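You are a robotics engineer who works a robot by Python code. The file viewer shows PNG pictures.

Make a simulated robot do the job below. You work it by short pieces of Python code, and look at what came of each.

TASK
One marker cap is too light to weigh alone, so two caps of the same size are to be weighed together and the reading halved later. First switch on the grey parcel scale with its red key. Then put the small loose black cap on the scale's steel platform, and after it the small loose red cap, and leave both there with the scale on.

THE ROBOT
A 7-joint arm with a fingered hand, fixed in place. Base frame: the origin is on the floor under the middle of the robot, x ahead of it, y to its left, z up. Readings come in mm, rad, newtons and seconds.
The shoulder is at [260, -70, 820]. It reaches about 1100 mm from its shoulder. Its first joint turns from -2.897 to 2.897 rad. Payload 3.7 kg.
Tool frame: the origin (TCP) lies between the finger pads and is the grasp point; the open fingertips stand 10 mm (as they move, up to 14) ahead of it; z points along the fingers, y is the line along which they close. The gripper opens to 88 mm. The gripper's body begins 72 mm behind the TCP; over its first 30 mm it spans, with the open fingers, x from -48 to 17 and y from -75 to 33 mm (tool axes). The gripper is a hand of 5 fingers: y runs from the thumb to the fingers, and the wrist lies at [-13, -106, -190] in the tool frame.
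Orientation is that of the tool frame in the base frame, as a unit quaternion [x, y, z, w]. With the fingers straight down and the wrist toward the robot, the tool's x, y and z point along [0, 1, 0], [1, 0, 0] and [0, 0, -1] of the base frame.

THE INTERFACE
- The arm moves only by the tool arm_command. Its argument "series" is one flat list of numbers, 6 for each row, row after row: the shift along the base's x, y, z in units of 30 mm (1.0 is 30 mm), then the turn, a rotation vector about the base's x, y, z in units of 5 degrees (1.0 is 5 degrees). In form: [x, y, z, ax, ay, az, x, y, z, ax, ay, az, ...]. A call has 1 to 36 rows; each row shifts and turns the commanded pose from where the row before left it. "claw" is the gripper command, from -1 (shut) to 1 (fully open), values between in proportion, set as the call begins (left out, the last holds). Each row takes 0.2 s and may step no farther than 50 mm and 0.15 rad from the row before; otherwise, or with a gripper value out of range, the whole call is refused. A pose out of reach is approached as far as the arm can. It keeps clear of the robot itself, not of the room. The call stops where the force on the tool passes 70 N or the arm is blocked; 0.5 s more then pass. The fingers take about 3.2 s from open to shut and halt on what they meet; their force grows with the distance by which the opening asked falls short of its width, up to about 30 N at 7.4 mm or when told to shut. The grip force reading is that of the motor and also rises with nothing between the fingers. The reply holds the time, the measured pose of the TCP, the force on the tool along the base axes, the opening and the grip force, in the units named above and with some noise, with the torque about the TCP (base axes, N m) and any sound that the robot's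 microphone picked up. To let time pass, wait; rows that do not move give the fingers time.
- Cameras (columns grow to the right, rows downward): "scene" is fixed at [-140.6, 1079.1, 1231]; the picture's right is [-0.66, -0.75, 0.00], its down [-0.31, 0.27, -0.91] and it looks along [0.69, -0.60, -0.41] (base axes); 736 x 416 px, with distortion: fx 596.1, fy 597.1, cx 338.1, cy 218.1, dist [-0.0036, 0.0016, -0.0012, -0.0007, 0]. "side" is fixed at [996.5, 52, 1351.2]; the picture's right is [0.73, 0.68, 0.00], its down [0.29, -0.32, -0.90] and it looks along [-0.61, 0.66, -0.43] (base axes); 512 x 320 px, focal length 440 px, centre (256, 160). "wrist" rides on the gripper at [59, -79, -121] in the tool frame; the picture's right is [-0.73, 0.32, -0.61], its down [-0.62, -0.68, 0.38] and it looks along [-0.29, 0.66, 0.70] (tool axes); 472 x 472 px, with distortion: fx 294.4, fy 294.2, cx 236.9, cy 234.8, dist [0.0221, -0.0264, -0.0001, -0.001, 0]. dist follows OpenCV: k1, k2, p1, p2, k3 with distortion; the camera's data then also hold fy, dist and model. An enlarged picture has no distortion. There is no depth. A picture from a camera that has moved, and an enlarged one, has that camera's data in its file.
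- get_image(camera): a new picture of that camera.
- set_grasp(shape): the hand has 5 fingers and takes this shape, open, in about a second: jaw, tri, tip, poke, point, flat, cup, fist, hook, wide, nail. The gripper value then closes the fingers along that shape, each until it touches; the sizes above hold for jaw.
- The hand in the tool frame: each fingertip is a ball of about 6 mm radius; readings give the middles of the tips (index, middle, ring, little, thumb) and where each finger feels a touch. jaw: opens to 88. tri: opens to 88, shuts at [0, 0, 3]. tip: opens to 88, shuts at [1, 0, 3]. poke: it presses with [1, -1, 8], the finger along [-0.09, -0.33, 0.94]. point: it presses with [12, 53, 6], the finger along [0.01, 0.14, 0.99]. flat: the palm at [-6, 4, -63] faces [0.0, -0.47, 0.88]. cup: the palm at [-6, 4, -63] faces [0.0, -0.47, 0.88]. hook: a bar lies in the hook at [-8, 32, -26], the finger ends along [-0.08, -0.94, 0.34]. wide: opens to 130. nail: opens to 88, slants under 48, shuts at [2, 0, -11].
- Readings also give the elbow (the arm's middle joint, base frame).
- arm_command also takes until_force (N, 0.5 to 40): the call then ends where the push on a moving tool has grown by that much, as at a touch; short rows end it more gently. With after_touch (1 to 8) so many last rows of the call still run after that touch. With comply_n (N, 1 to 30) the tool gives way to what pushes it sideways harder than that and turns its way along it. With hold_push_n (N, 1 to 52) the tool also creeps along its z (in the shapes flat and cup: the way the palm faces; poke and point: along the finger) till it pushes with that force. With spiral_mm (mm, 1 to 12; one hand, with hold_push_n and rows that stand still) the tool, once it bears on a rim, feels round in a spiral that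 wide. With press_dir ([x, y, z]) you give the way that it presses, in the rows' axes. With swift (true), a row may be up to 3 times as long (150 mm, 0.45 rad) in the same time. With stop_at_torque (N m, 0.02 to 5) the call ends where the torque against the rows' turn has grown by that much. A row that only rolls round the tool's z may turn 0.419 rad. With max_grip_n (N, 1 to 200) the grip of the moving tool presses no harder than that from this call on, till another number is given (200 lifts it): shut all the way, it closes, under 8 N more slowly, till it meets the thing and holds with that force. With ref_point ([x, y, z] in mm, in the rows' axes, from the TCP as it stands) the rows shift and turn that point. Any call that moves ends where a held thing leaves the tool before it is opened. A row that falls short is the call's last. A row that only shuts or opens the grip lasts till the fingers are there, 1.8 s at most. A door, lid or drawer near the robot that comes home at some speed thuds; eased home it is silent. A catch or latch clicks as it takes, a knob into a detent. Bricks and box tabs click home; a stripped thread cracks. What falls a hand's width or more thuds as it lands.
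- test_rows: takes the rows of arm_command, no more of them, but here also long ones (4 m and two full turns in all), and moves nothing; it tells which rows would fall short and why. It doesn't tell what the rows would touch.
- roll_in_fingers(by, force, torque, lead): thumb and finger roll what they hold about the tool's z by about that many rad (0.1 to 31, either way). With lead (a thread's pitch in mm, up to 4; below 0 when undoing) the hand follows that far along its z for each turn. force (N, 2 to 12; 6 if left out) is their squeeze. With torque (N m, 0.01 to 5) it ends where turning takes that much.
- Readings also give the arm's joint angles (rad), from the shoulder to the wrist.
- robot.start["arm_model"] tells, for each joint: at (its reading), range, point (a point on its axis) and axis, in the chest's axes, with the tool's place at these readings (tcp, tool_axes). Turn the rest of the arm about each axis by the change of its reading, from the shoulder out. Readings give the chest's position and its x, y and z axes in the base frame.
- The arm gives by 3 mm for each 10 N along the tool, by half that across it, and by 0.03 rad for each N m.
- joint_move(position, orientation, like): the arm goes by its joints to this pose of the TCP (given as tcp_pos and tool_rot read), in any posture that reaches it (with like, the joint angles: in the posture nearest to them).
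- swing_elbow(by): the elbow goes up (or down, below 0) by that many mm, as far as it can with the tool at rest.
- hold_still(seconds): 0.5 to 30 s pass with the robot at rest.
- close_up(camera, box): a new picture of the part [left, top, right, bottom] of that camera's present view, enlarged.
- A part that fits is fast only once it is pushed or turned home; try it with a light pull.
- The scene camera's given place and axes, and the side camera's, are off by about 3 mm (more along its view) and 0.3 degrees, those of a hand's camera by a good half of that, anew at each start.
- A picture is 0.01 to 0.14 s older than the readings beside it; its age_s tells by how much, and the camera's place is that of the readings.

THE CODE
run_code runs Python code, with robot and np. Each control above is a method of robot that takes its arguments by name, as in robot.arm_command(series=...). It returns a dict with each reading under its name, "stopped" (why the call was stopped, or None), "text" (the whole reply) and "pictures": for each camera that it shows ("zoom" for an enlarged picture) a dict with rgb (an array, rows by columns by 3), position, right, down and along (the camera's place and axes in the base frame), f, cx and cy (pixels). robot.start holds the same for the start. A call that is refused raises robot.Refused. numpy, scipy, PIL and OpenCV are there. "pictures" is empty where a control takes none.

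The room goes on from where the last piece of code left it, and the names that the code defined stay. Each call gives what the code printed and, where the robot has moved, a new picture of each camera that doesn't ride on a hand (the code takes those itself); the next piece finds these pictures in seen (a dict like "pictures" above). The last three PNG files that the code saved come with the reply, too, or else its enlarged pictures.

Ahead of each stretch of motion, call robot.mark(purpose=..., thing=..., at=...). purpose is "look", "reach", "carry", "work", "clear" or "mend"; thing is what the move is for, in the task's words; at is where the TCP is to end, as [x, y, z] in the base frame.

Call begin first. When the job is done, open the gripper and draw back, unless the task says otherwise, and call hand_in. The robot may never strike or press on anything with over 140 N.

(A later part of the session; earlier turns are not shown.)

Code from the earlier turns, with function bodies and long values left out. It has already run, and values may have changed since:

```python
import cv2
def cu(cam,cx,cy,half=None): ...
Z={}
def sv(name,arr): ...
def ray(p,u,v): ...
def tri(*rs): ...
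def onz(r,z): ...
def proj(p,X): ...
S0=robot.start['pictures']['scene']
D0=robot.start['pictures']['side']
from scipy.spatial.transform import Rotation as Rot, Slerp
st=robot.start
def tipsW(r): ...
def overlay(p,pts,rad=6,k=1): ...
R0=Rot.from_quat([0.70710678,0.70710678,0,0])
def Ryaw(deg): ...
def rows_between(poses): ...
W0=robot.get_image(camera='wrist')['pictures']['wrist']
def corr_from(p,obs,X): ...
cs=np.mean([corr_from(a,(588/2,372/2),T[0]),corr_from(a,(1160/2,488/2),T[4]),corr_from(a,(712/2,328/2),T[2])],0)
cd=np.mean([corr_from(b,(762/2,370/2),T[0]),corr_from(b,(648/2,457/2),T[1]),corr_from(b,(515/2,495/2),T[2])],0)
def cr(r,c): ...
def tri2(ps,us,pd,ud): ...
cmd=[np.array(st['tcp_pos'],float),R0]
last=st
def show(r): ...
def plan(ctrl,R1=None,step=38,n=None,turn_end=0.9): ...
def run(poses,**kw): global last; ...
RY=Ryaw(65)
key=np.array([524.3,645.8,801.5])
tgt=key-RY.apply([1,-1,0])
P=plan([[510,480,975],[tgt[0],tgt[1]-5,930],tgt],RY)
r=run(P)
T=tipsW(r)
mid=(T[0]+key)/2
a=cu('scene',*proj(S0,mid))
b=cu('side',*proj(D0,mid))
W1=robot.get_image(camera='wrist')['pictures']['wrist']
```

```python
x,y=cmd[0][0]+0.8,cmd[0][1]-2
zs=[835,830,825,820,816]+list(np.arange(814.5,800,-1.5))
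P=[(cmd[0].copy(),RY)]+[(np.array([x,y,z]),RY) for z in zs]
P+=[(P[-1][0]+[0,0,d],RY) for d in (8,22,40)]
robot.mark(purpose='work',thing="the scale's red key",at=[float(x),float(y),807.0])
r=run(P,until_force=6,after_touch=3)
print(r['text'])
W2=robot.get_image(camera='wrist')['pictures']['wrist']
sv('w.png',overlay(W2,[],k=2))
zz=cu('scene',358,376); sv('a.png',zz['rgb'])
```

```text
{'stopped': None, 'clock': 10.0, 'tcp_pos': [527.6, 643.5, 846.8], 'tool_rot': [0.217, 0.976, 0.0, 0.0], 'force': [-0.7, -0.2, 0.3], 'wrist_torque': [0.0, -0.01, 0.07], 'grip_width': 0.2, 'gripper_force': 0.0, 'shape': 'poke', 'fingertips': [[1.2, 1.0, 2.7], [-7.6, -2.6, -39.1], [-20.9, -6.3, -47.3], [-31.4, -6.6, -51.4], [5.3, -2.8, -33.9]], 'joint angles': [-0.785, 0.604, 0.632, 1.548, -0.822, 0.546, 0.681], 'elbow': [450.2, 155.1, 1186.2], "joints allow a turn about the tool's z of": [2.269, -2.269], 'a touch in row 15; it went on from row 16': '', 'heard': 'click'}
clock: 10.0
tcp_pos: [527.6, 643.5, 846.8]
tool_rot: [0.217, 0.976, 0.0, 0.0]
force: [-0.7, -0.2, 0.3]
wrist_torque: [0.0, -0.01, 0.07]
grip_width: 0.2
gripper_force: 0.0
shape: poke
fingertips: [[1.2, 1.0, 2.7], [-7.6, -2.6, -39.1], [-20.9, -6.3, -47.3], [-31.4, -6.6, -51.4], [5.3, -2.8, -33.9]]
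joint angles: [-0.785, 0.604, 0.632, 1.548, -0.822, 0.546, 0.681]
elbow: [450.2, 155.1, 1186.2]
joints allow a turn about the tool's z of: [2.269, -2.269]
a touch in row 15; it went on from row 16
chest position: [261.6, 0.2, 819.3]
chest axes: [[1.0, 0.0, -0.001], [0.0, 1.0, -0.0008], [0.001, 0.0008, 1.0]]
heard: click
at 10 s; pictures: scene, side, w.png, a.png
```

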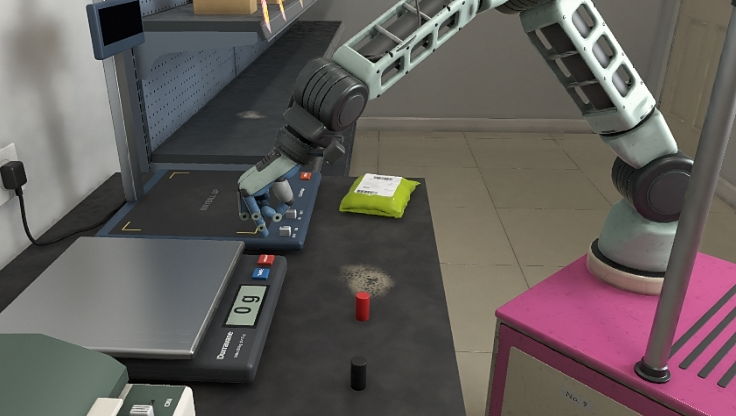

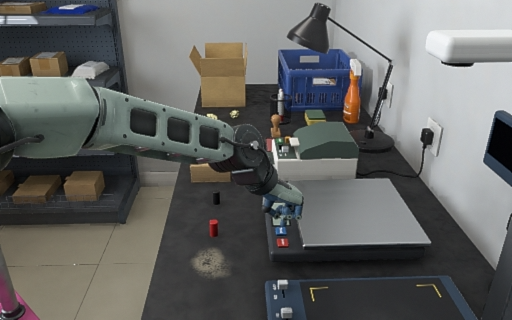

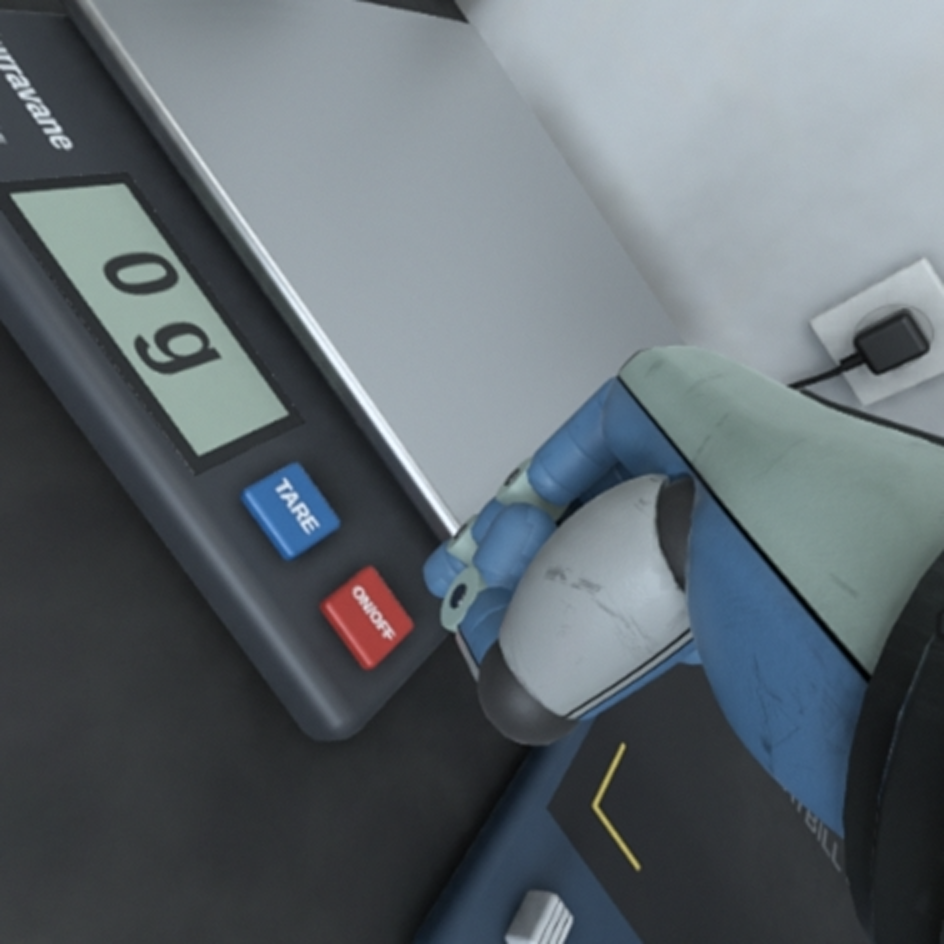

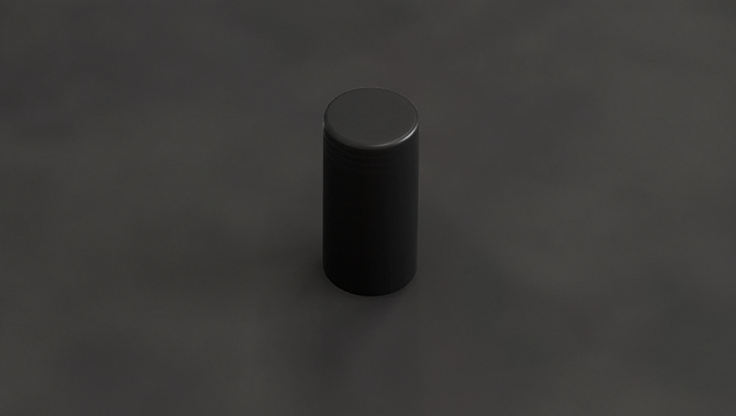

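```python
cmd[0]=np.array([526.8,644.0,846.8])
blk=np.array([259.5,701.0,798.5])
tgt=blk-RY.apply([-1,0,0]); tgt[2]=822
P=plan([[430,665,875],[tgt[0]+10,tgt[1],885],tgt],RY)
robot.mark(purpose='reach',thing='small loose black cap',at=[float(x) for x in tgt])
r=robot.set_grasp(shape='tri'); show(r)
r=run(P,claw=0.05)
def look(X,r=None,extra=()):
    global a,b,Wn,Wz,T
    r=r or last
    T=tipsW(r); mid=(np.array(r['tcp_pos'])+X)/2
    a=cu('scene',*proj(S0,mid));b=cu('side',*proj(D0,mid))
    Wn=robot.get_image(camera='wrist')['pictures']['wrist']
    Wz=cu('wrist',*proj(Wn,mid),half=2.5)
    pts=list(T)+list(extra)
    sv('a.png',overlay(fix(a,cs),pts,k=2));sv('b.png',overlay(fix(b,cd),pts,k=2));sv('w.png',overlay(Wz,pts,k=2))
def fix(p,c):
    q=dict(p);R=Rot.from_rotvec(c)
    for k in('right','down','along'): q[k]=R.apply(p[k])
    return q
look(blk-[0,0,20],extra=[blk])
```

```text
{'stopped': None, 'clock': 10.9, 'tcp_pos': [527.4, 643.6, 846.5], 'tool_rot': [0.217, 0.976, 0.0, 0.0], 'force': [-0.1, 0.0, -0.3], 'wrist_torque': [-0.01, -0.01, 0.03], 'grip_width': 81.4, 'gripper_force': 0.1, 'shape': 'tri', 'fingertips': [[7.1, 47.6, 2.0], [-8.3, 46.3, 4.4], [-20.9, -6.3, -47.3], [-29.5, -7.1, -51.6], [-0.2, -48.0, 2.0]], 'joint angles': [-0.785, 0.604, 0.632, 1.55, -0.822, 0.545, 0.682], 'elbow': [449.4, 158.5, 1184.6]}
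{'stopped': None, 'clock': 13.5, 'tcp_pos': [257.8, 700.4, 820.0], 'tool_rot': [0.217, 0.976, 0.0, 0.0], 'force': [0.4, -0.3, 0.3], 'wrist_torque': [0.0, 0.02, 0.02], 'grip_width': 44.2, 'gripper_force': 0.2, 'shape': 'tri', 'fingertips': [[6.4, 29.2, 4.2], [-7.7, 28.8, 3.9], [-21.5, -6.1, -45.9], [-31.3, -7.0, -51.9], [0.5, -29.5, 2.6]], 'joint angles': [-1.302, 0.63, 0.49, 1.52, -1.016, 0.686, 1.197], 'elbow': [320.0, 226.4, 1173.9], "joints allow a turn about the tool's z of": [1.92, -2.618]}
at 13 s; pictures: scene, side, a.png, b.png, w.png
```

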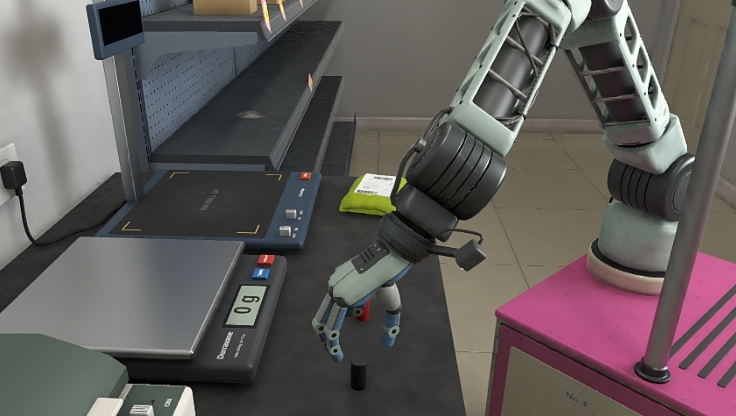

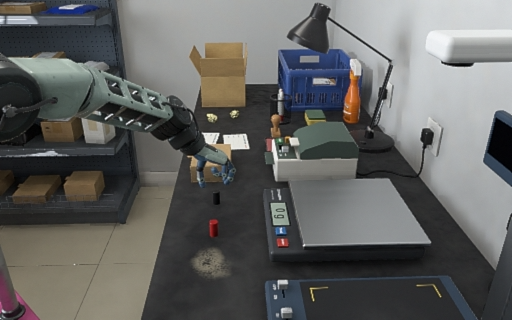

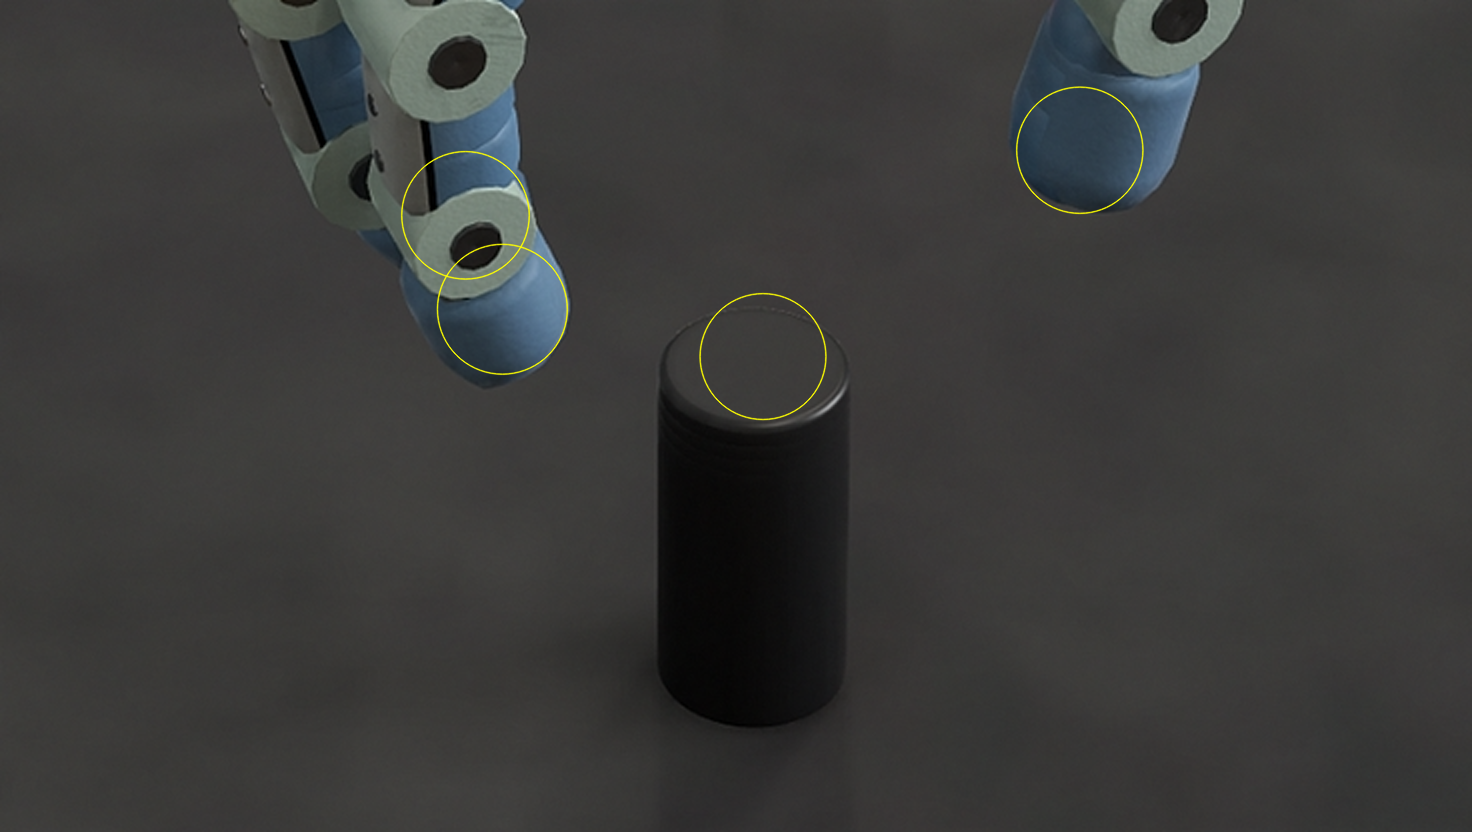

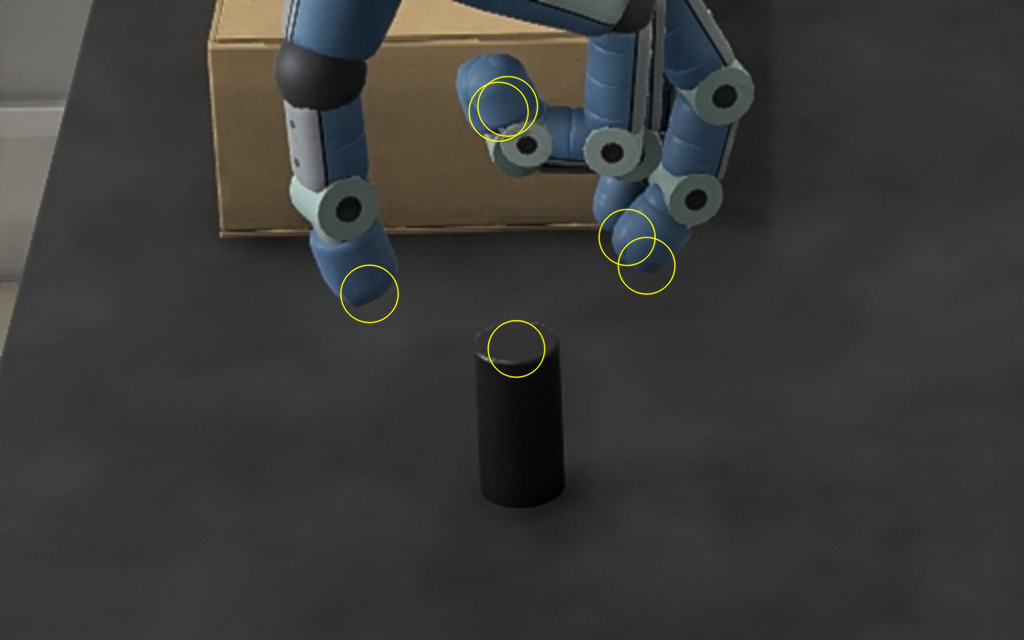

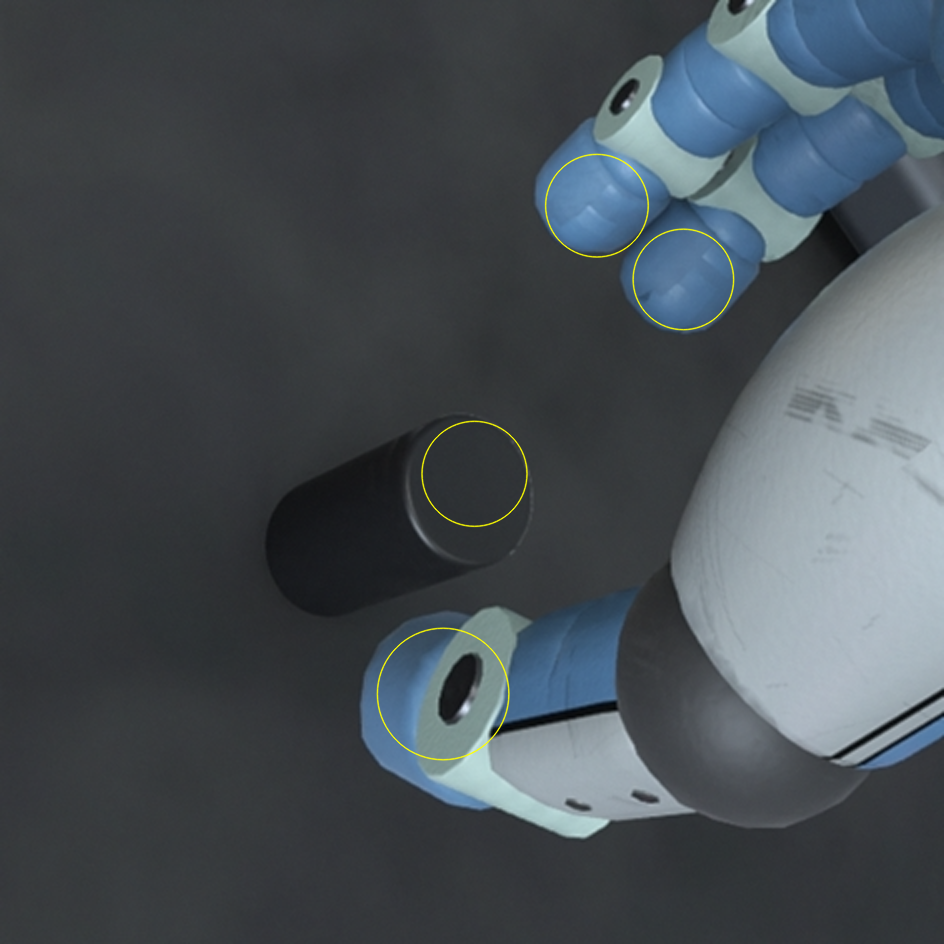

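```python
rs=ray(fix(a,cs),754/2,370/2); rd=ray(fix(b,cd),520/2,364/2); rw=ray(Wz,468/2,489/2)
print(tri(rs,rd,rw),tri(rs,rd),tri(rs,rw),tri(rd,rw))
Rr=Rot.from_quat(last['tool_rot'])
X=tri(rs,rd,rw)[0]
print('in tool',Rr.inv().apply(X-last['tcp_pos']), 'cmd',cmd[0])
print('cam in tool',Rr.inv().apply(Wz['position']-last['tcp_pos']),Rr.inv().apply(Wn['position']-last['tcp_pos']))
print('cam in tool start',R0.inv().apply(W0['position']-st['tcp_pos']), RY.inv().apply(W1['position']-[525.6, 645.2, 840.1]),RY.inv().apply(W2['position']-[527.6, 643.5, 846.8]))
def cyl(p,top,k=2,rad=9,h=36):
    im=overlay(p,[],k=k)
    for dz in (0,-h):
        pts=np.array([(proj(p,top+[rad*np.cos(t),rad*np.sin(t),dz])+.5)*k-.5 for t in np.linspace(0,2*np.pi,40)])
        cv2.polylines(im,[(pts*16).astype(np.int32)],True,(0,255,0),1,cv2.LINE_AA,4)
    return im
sv('w.png',cyl(Wz,X));sv('a.png',cyl(fix(a,cs),X))
```

```text
(array([261.1, 700.3, 795.3]), [0.1, 0.3, 0.4]) (array([261.2, 700.5, 795.5]), [0.1, 0.1]) (array([261.2, 700.2, 795.1]), [0.2, 0.2]) (array([261.1, 700.4, 795.3]), [0.3, 0.3])
in tool [-3.03148105  1.30771659 24.7       ] cmd [258.59369221 701.42261826 822.        ]
cam in tool [  59.54757304  -78.97174523 -119.4       ] [  59.54757304  -78.97174523 -119.4       ]
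cam in tool start [  57.5  -77.9 -120. ] [  60.07280046  -78.21610221 -119.3       ] [  58.36351797  -79.51546875 -118.2       ]
at 13 s; pictures: w.png, a.png
```

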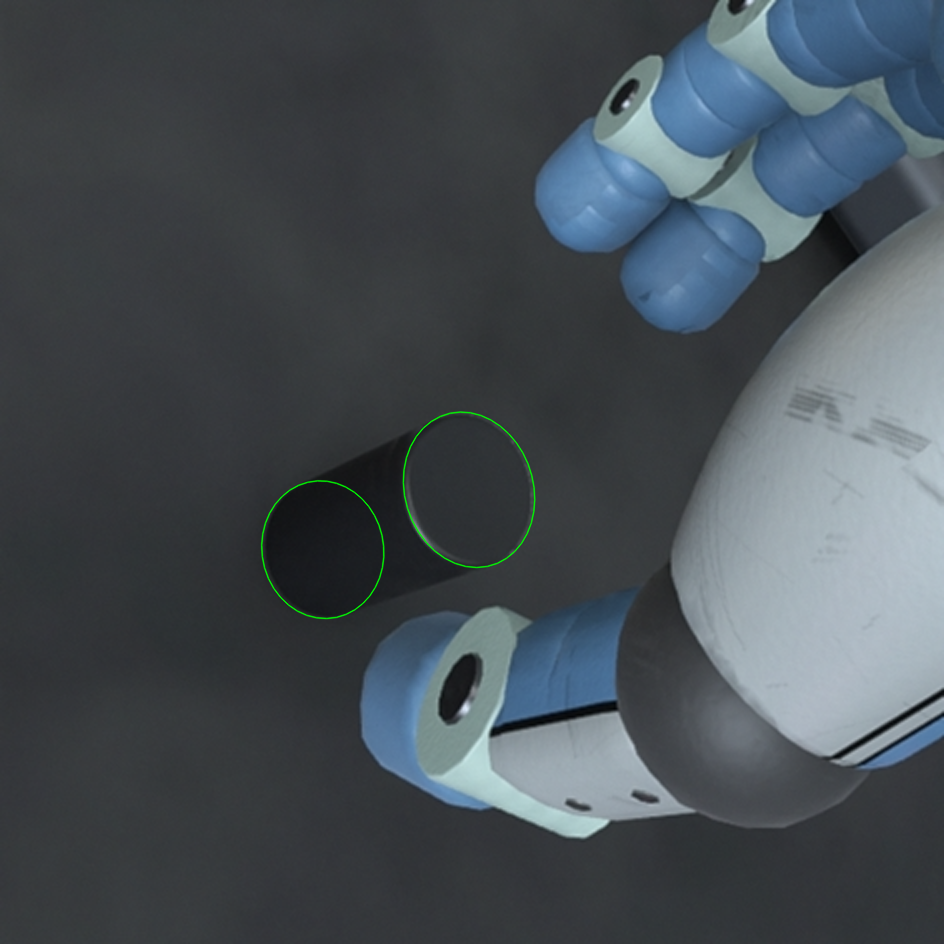

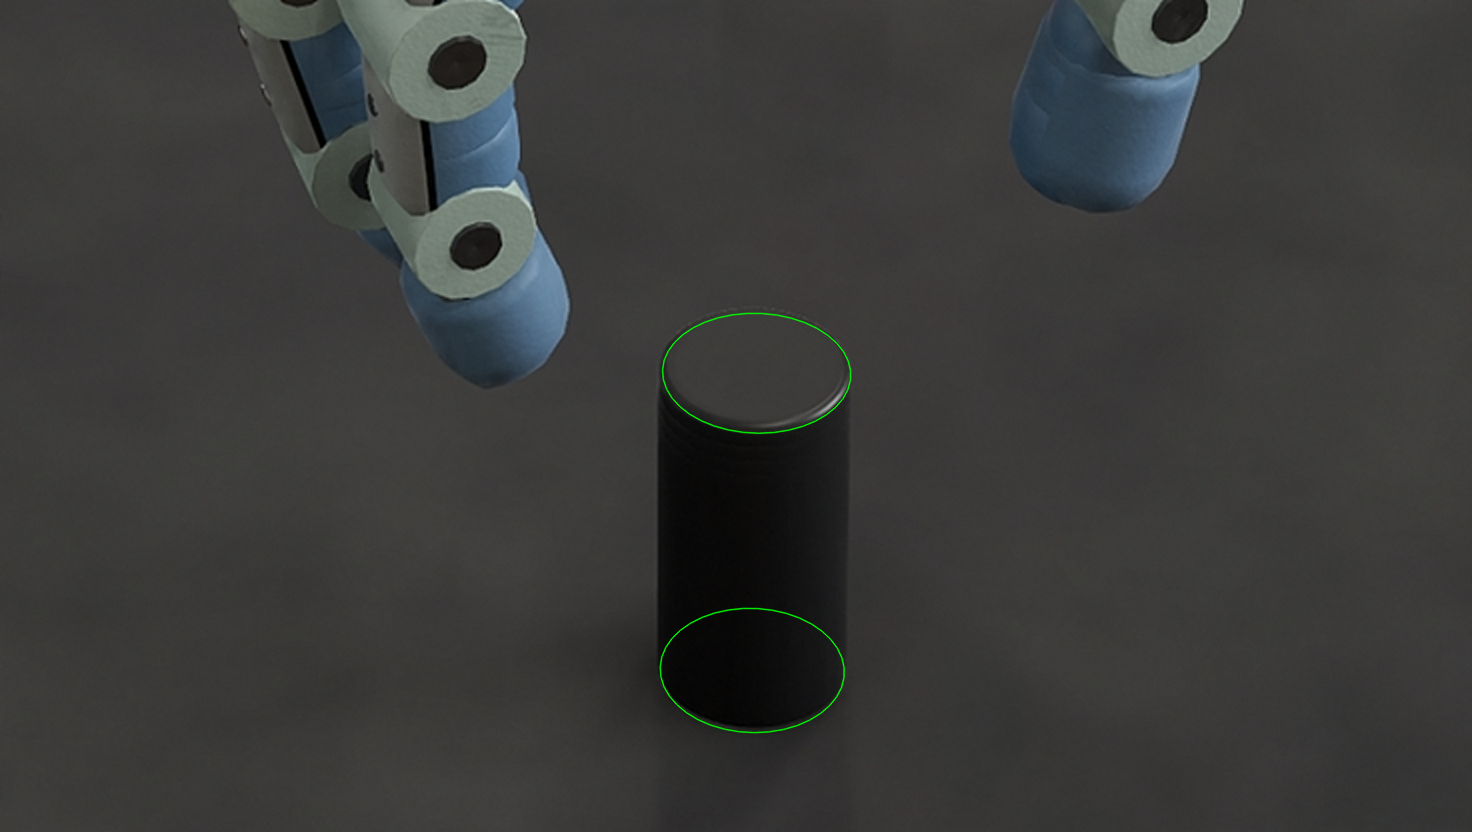

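```python
tgt=cmd[0]+RY.apply([-2.5,0.7,35.5])
robot.mark(purpose='reach',thing='small loose black cap',at=[float(x) for x in tgt])
r=run(plan([tgt+[0,0,22],tgt],n=5),claw=-0.3)
r=run([(cmd[0],RY)]*7,claw=-1,max_grip_n=6)
look(np.array([261.1,700.3,780]))
```

```text
{'stopped': None, 'clock': 14.7, 'tcp_pos': [261.0, 700.4, 785.0], 'tool_rot': [0.217, 0.976, 0.0, 0.0], 'force': [0.5, -0.4, 0.4], 'wrist_torque': [-0.03, 0.0, 0.0], 'grip_width': 30.4, 'gripper_force': 0.1, 'shape': 'tri', 'fingertips': [[7.5, 20.9, 3.8], [-7.9, 20.9, 3.2], [-21.5, -6.1, -45.9], [-30.6, -6.8, -52.0], [0.2, -22.3, 2.7]], 'joint angles': [-1.325, 0.658, 0.445, 1.553, -1.07, 0.632, 1.265], 'elbow': [319.2, 240.9, 1163.1], "joints allow a turn about the tool's z of": [2.094, -2.793]}
{'stopped': None, 'clock': 17.3, 'tcp_pos': [260.4, 699.4, 787.2], 'tool_rot': [0.217, 0.976, 0.0, 0.0], 'force': [-0.2, 0.3, 0.0], 'mean force': [-0.02, 0.02, 0.4], 'wrist_torque': [-0.01, 0.02, -0.01], 'grip_width': 11.3, 'gripper_force': 5.6, 'shape': 'tri', 'fingertips': [[7.7, 8.1, 3.4], [-6.2, 11.1, 2.5], [-20.4, -3.2, -54.2], [-31.1, -5.4, -58.4], [0.5, -14.8, 2.3]], 'touch': [[4.9, 3.1, 3.3], [-5.6, 7.2, 2.9], None, None, [0.2, -9.7, 1.9]], 'joint angles': [-1.325, 0.658, 0.445, 1.553, -1.068, 0.632, 1.264], 'elbow': [319.2, 240.9, 1163.1], "joints allow a turn about the tool's z of": [2.094, -2.793]}
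at 17 s; pictures: scene, side, a.png, b.png, w.png
```

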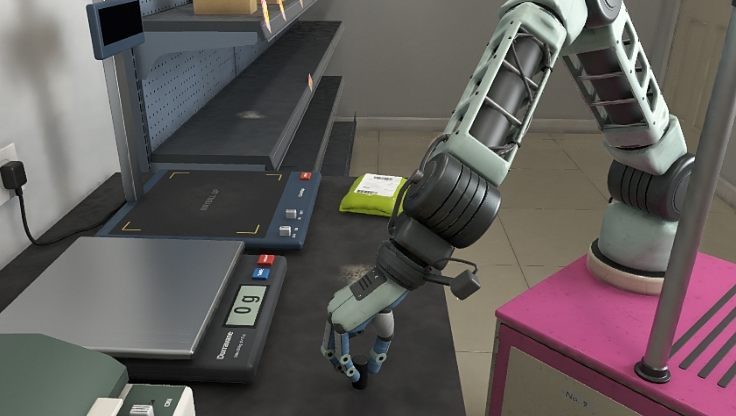

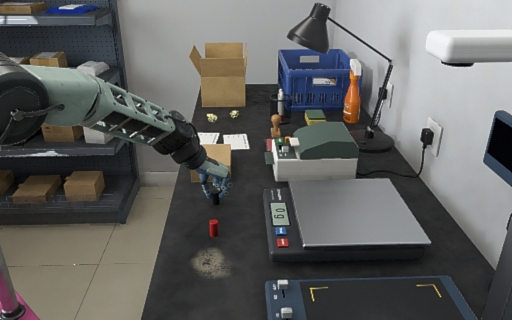

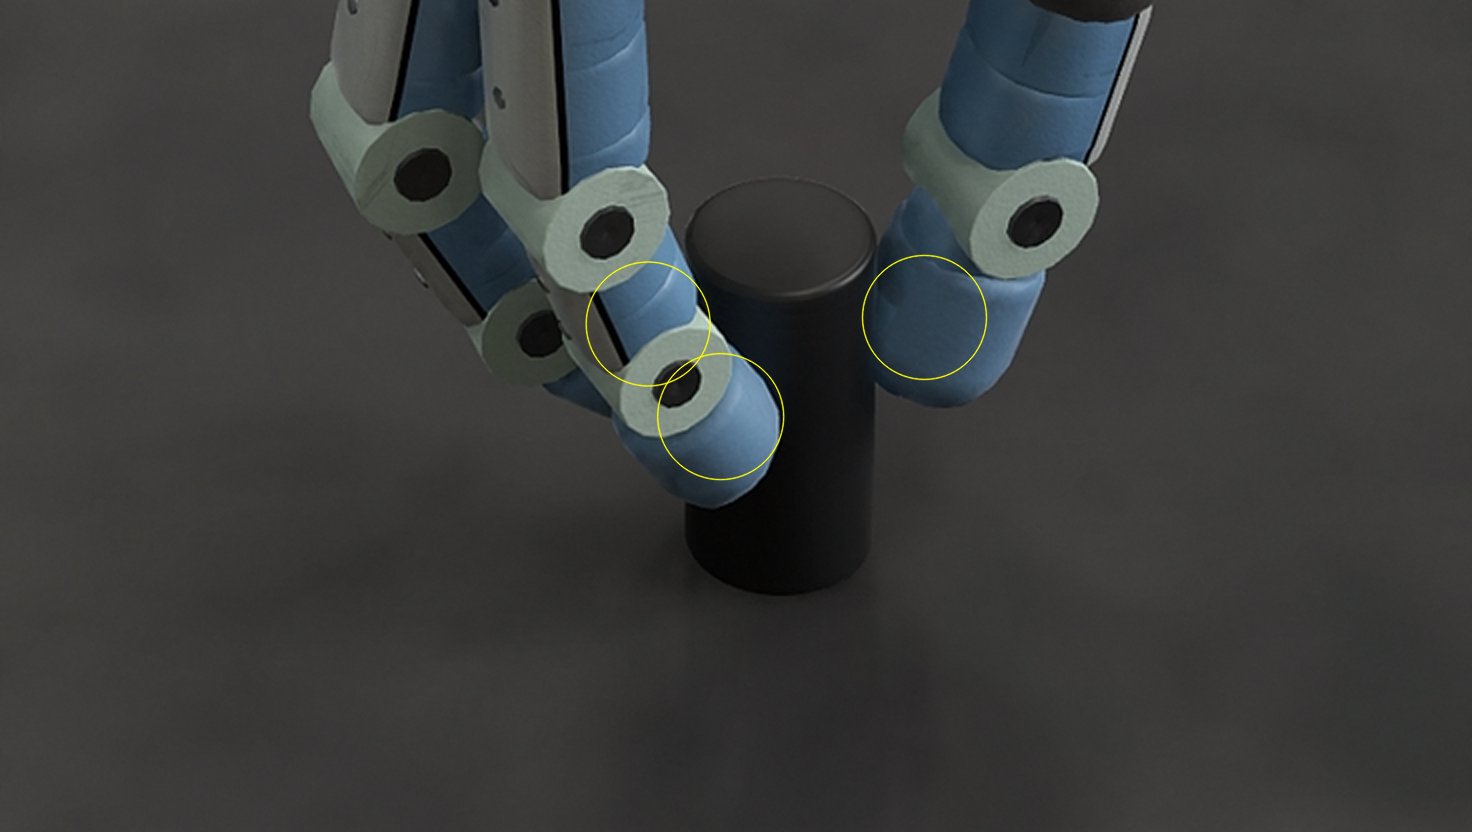

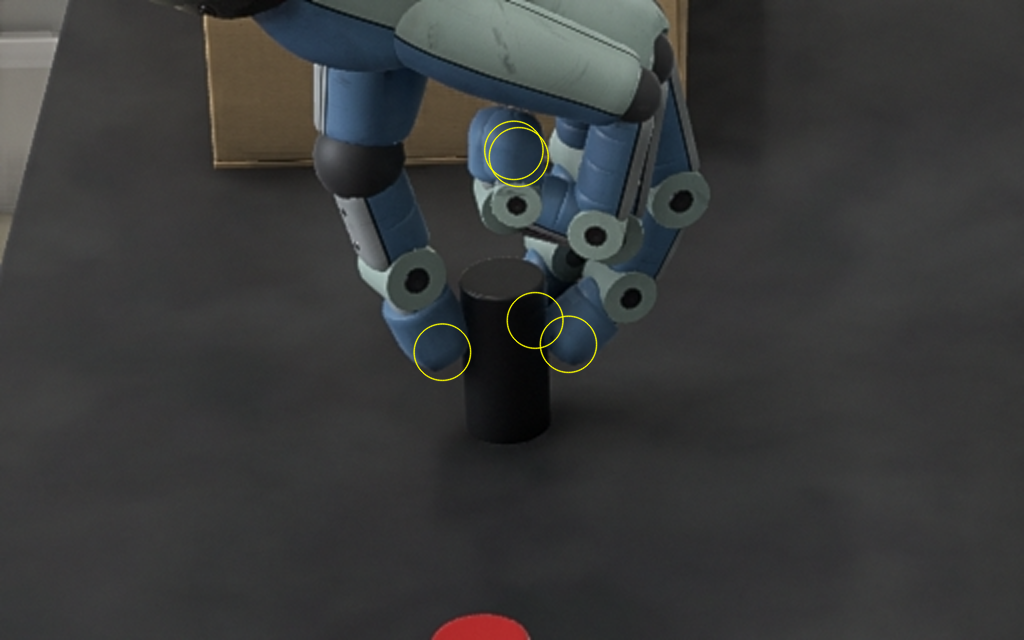

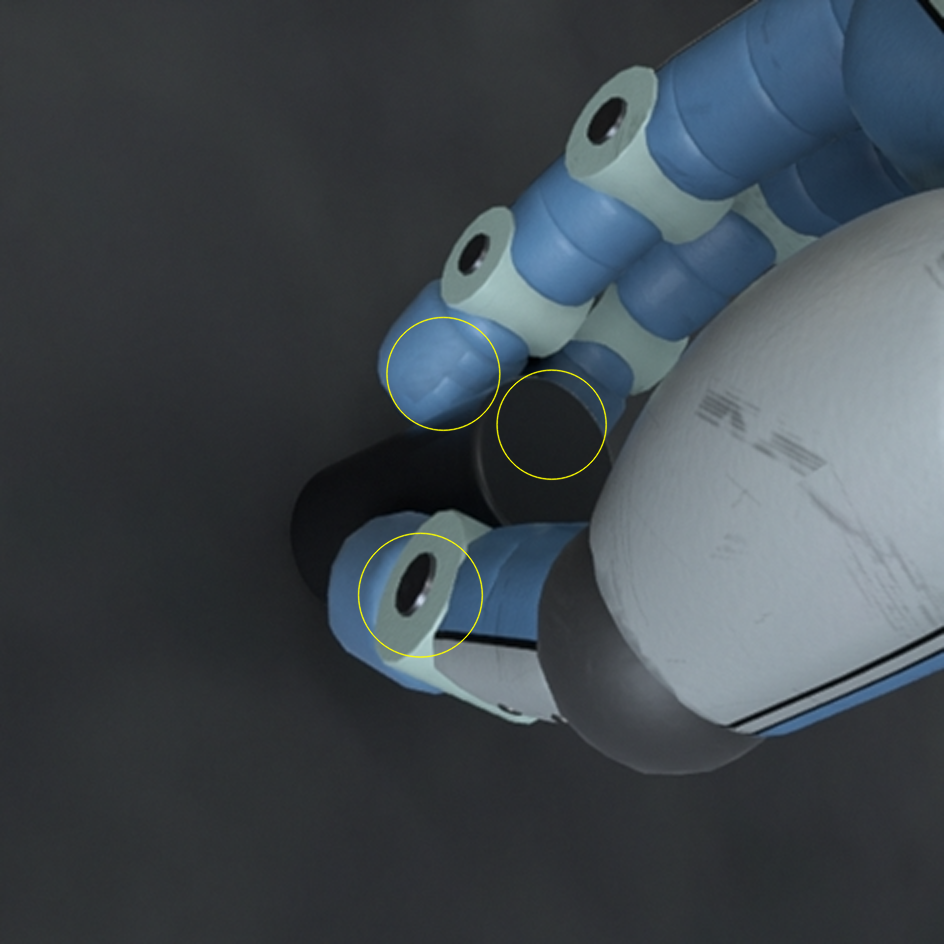

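```python
tgt=np.array([508,843,848.])
P=plan([cmd[0]+[0,0,120],cmd[0]+[40,25,125],tgt+[0,0,80],tgt],step=30)
print(np.array([p for p,_ in P]).round(0))
t=robot.test_rows(series=rows_between(P))['text'];print(t)
assert 'every row is in reach' in t
robot.mark(purpose='carry',thing='small loose black cap',at=[508,843,840])
r=run(P)
look(tgt-[0,0,25])
```

```text
[[261. 701. 786.]
 [261. 701. 796.]
 [262. 702. 816.]
 [268. 705. 844.]
 [281. 713. 869.]
 [302. 725. 886.]
 [325. 739. 897.]
 [350. 753. 902.]
 [376. 768. 905.]
 [401. 782. 905.]
 [426. 797. 903.]
 [452. 811. 898.]
 [476. 825. 889.]
 [498. 837. 874.]
 [507. 842. 858.]
 [508. 843. 848.]]
every row is in reach
fingertips at the last pose, as now bent (base frame): [[504.0, 852.0, 844.0], [518.0, 849.0, 844.0], [525.0, 830.0, 901.0], [533.0, 825.0, 905.0], [500.0, 829.0, 845.0]]
{'stopped': None, 'clock': 20.9, 'tcp_pos': [507.8, 842.0, 846.6], 'tool_rot': [0.217, 0.976, 0.0, 0.0], 'force': [0.0, -0.1, 0.6], 'wrist_torque': [0.02, -0.04, -0.02], 'grip_width': 11.6, 'gripper_force': 6.0, 'shape': 'tri', 'fingertips': [[8.1, 7.4, 3.1], [-7.4, 10.9, 2.9], [-20.8, -2.1, -55.1], [-31.0, -5.3, -58.5], [-0.1, -14.3, 2.2]], 'touch': [[4.7, 4.4, 3.3], [-6.7, 6.4, 3.6], None, None, [-0.5, -8.9, 2.5]], 'joint angles': [-1.145, 1.077, 0.616, 0.609, -0.792, 0.949, 0.435], 'elbow': [413.3, 326.0, 1013.5], "joints allow a turn about the tool's z of": [0.524, -0.524]}
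at 21 s; pictures: scene, side, a.png, b.png, w.png
```

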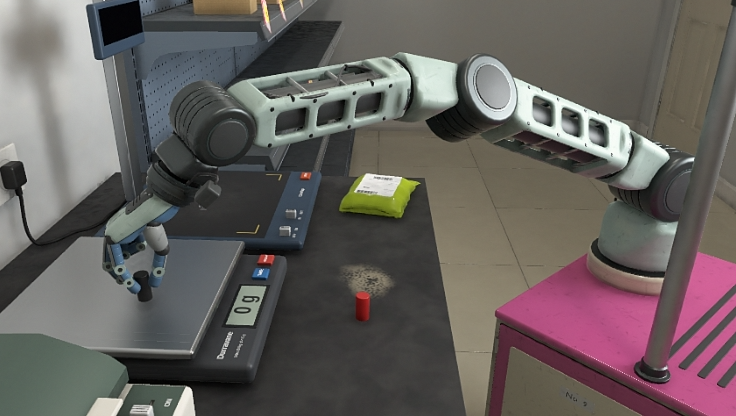

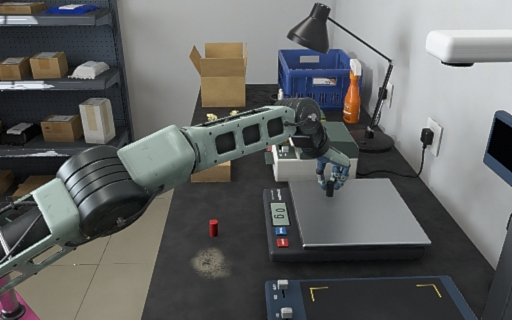

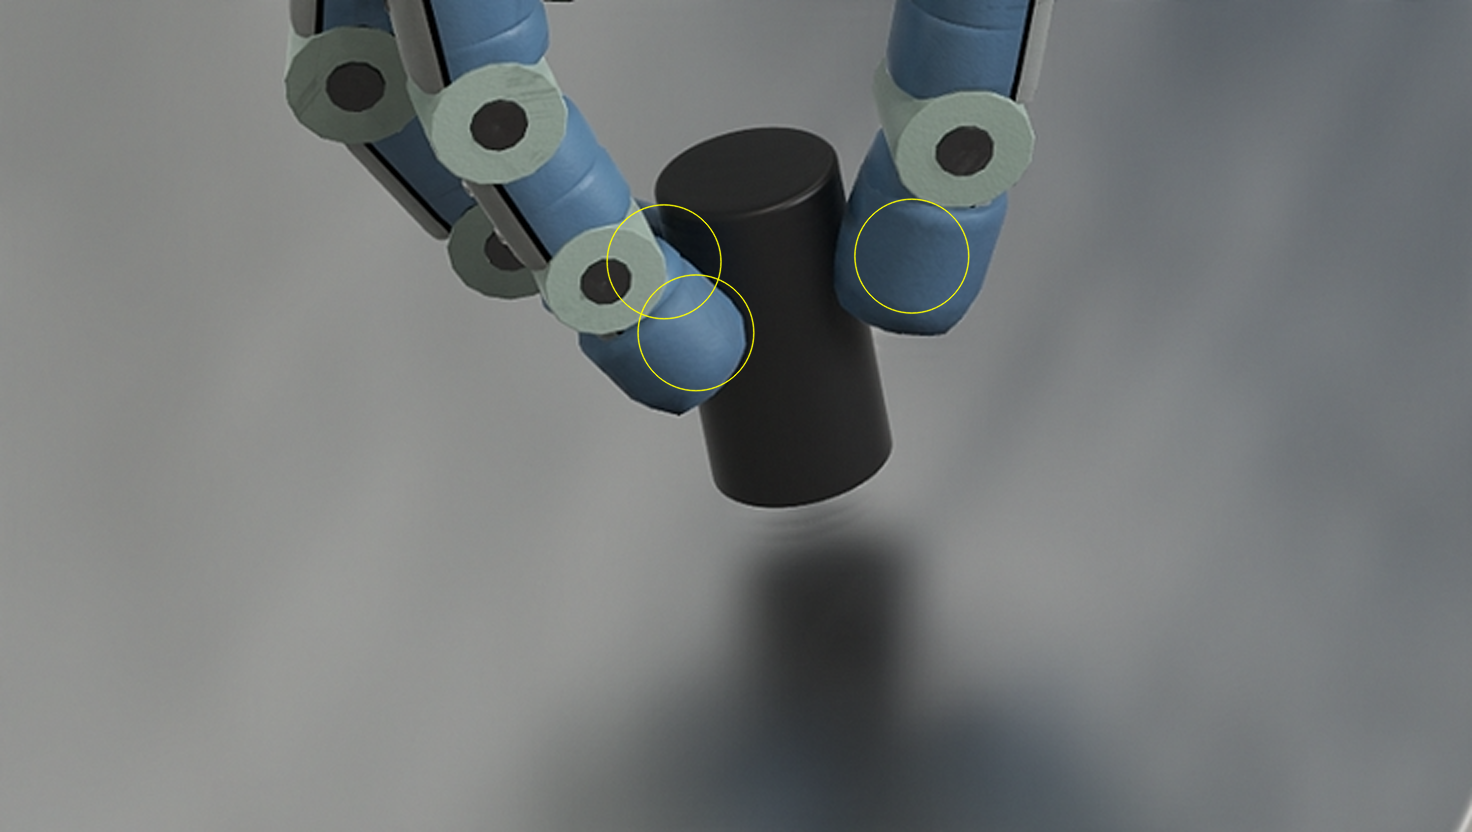

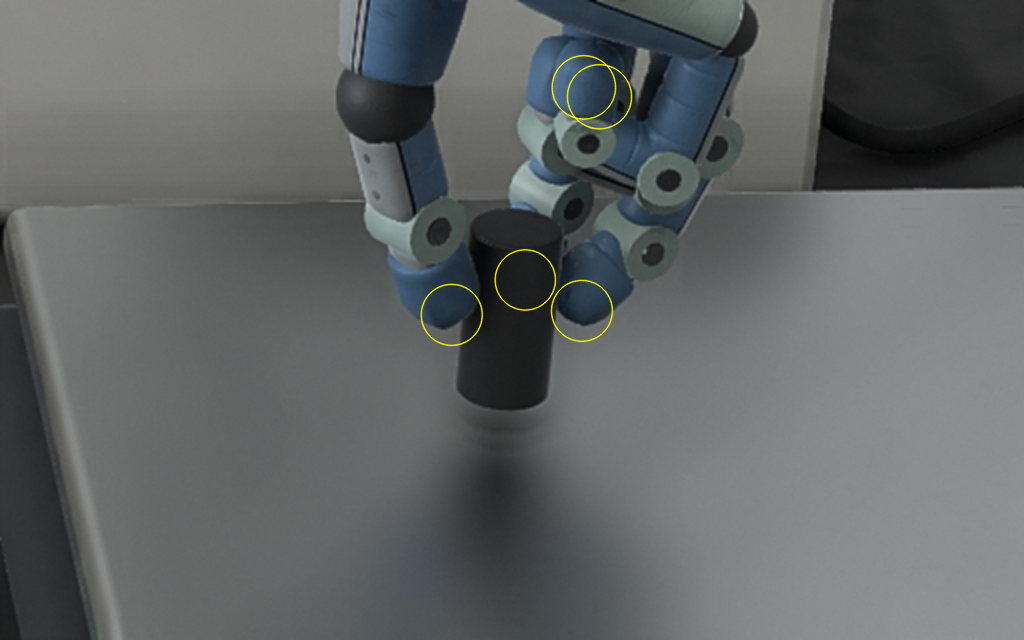

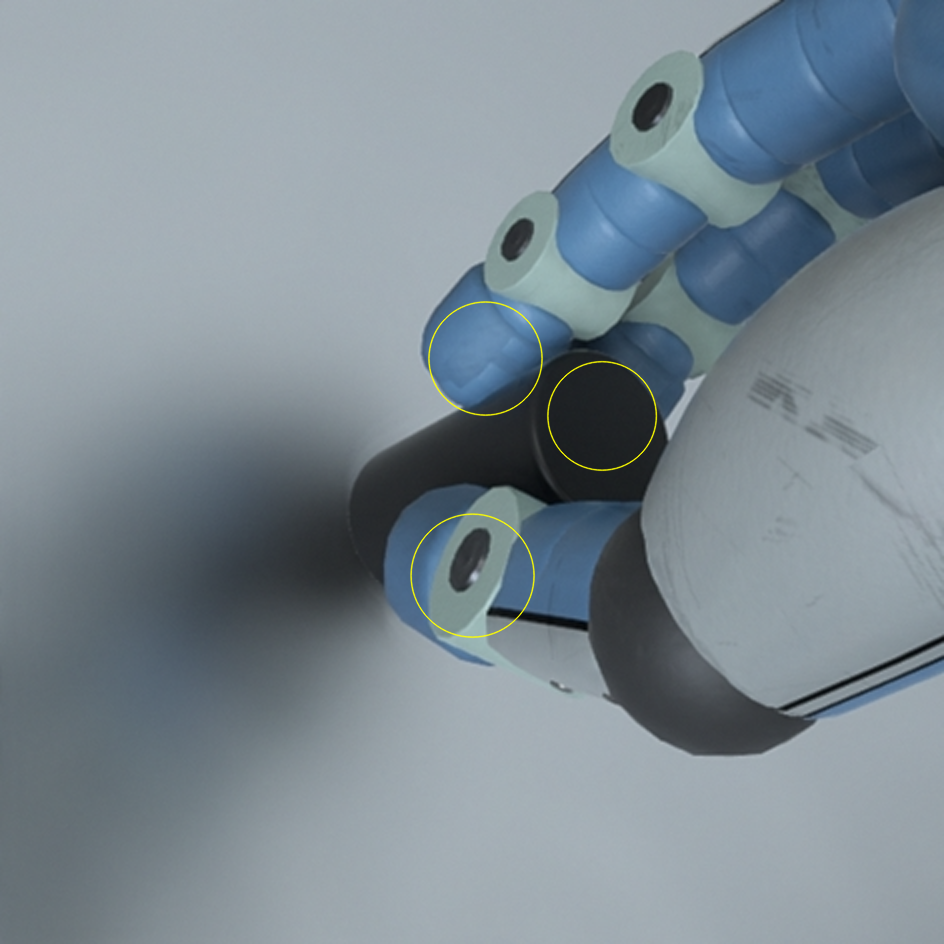

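```python
A,B=fix(a,cs),fix(b,cd)
tp=tri(ray(A,746/2,172/2),ray(B,517/2,230/2)); bt=tri(ray(A,803/2,460/2),ray(B,503/2,388/2))
print(tp,bt); ax=tp[0]-bt[0]; ax/=np.linalg.norm(ax); print(ax,np.degrees(np.arccos(ax[2])),RY.inv().apply(ax))
print(tri2(Z['s_key'],(255,65),Z['d_key'],(1117-736,203)),tri2(S0,(193,353),D0,(289,181)))
```

```text
(array([505.8, 843.7, 858.5]), [0.4, 0.4]) (array([505.9, 842.8, 823.1]), [0.6, 0.6])
[-0.00282393  0.02541541  0.99967299] 1.4653170304425458 [ 0.01330037  0.02184074 -0.99967299]
(array([572.2, 654.7, 813.3]), [0.0, 0.0]) (array([377.7, 847.2, 814. ]), [1.1, 1.1])
at 21 s; pictures: none, as the robot has not moved
```

```python
p0=cmd[0].copy()
P=[(p0-[0,0,d],RY) for d in (0,2.5,4.5,6,7,8,9,10,11,12)]
r=run(P,until_force=1.8)
look(np.array([507,843,820.]))
```

```text
{'stopped': "stopped in row 7: the force on the tool changed by as much as was asked; the commanded pose now lies on the row's line, as far along as the tool got", 'clock': 22.8, 'tcp_pos': [508.3, 843.1, 839.9], 'tool_rot': [0.217, 0.976, 0.0, 0.0], 'force': [-0.6, 0.0, 0.6], 'wrist_torque': [0.01, -0.04, 0.0], 'grip_width': 11.6, 'gripper_force': 5.8, 'shape': 'tri', 'fingertips': [[8.1, 7.4, 3.1], [-7.4, 10.9, 2.9], [-20.8, -2.1, -55.1], [-31.0, -5.3, -58.5], [-0.1, -14.3, 2.2]], 'touch': [[4.0, 5.4, 3.4], [-7.0, 6.6, 3.2], None, None, [-0.5, -9.3, 1.5]], 'joint angles': [-1.145, 1.08, 0.611, 0.614, -0.792, 0.937, 0.438], 'elbow': [416.3, 330.0, 1006.3], "joints allow a turn about the tool's z of": [0.524, -0.524], 'stopped in row 7': "the force on the tool changed by as much as was asked; the commanded pose now lies on the row's line, as far along as the tool got"}
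at 23 s; pictures: scene, side, a.png, b.png, w.png
```

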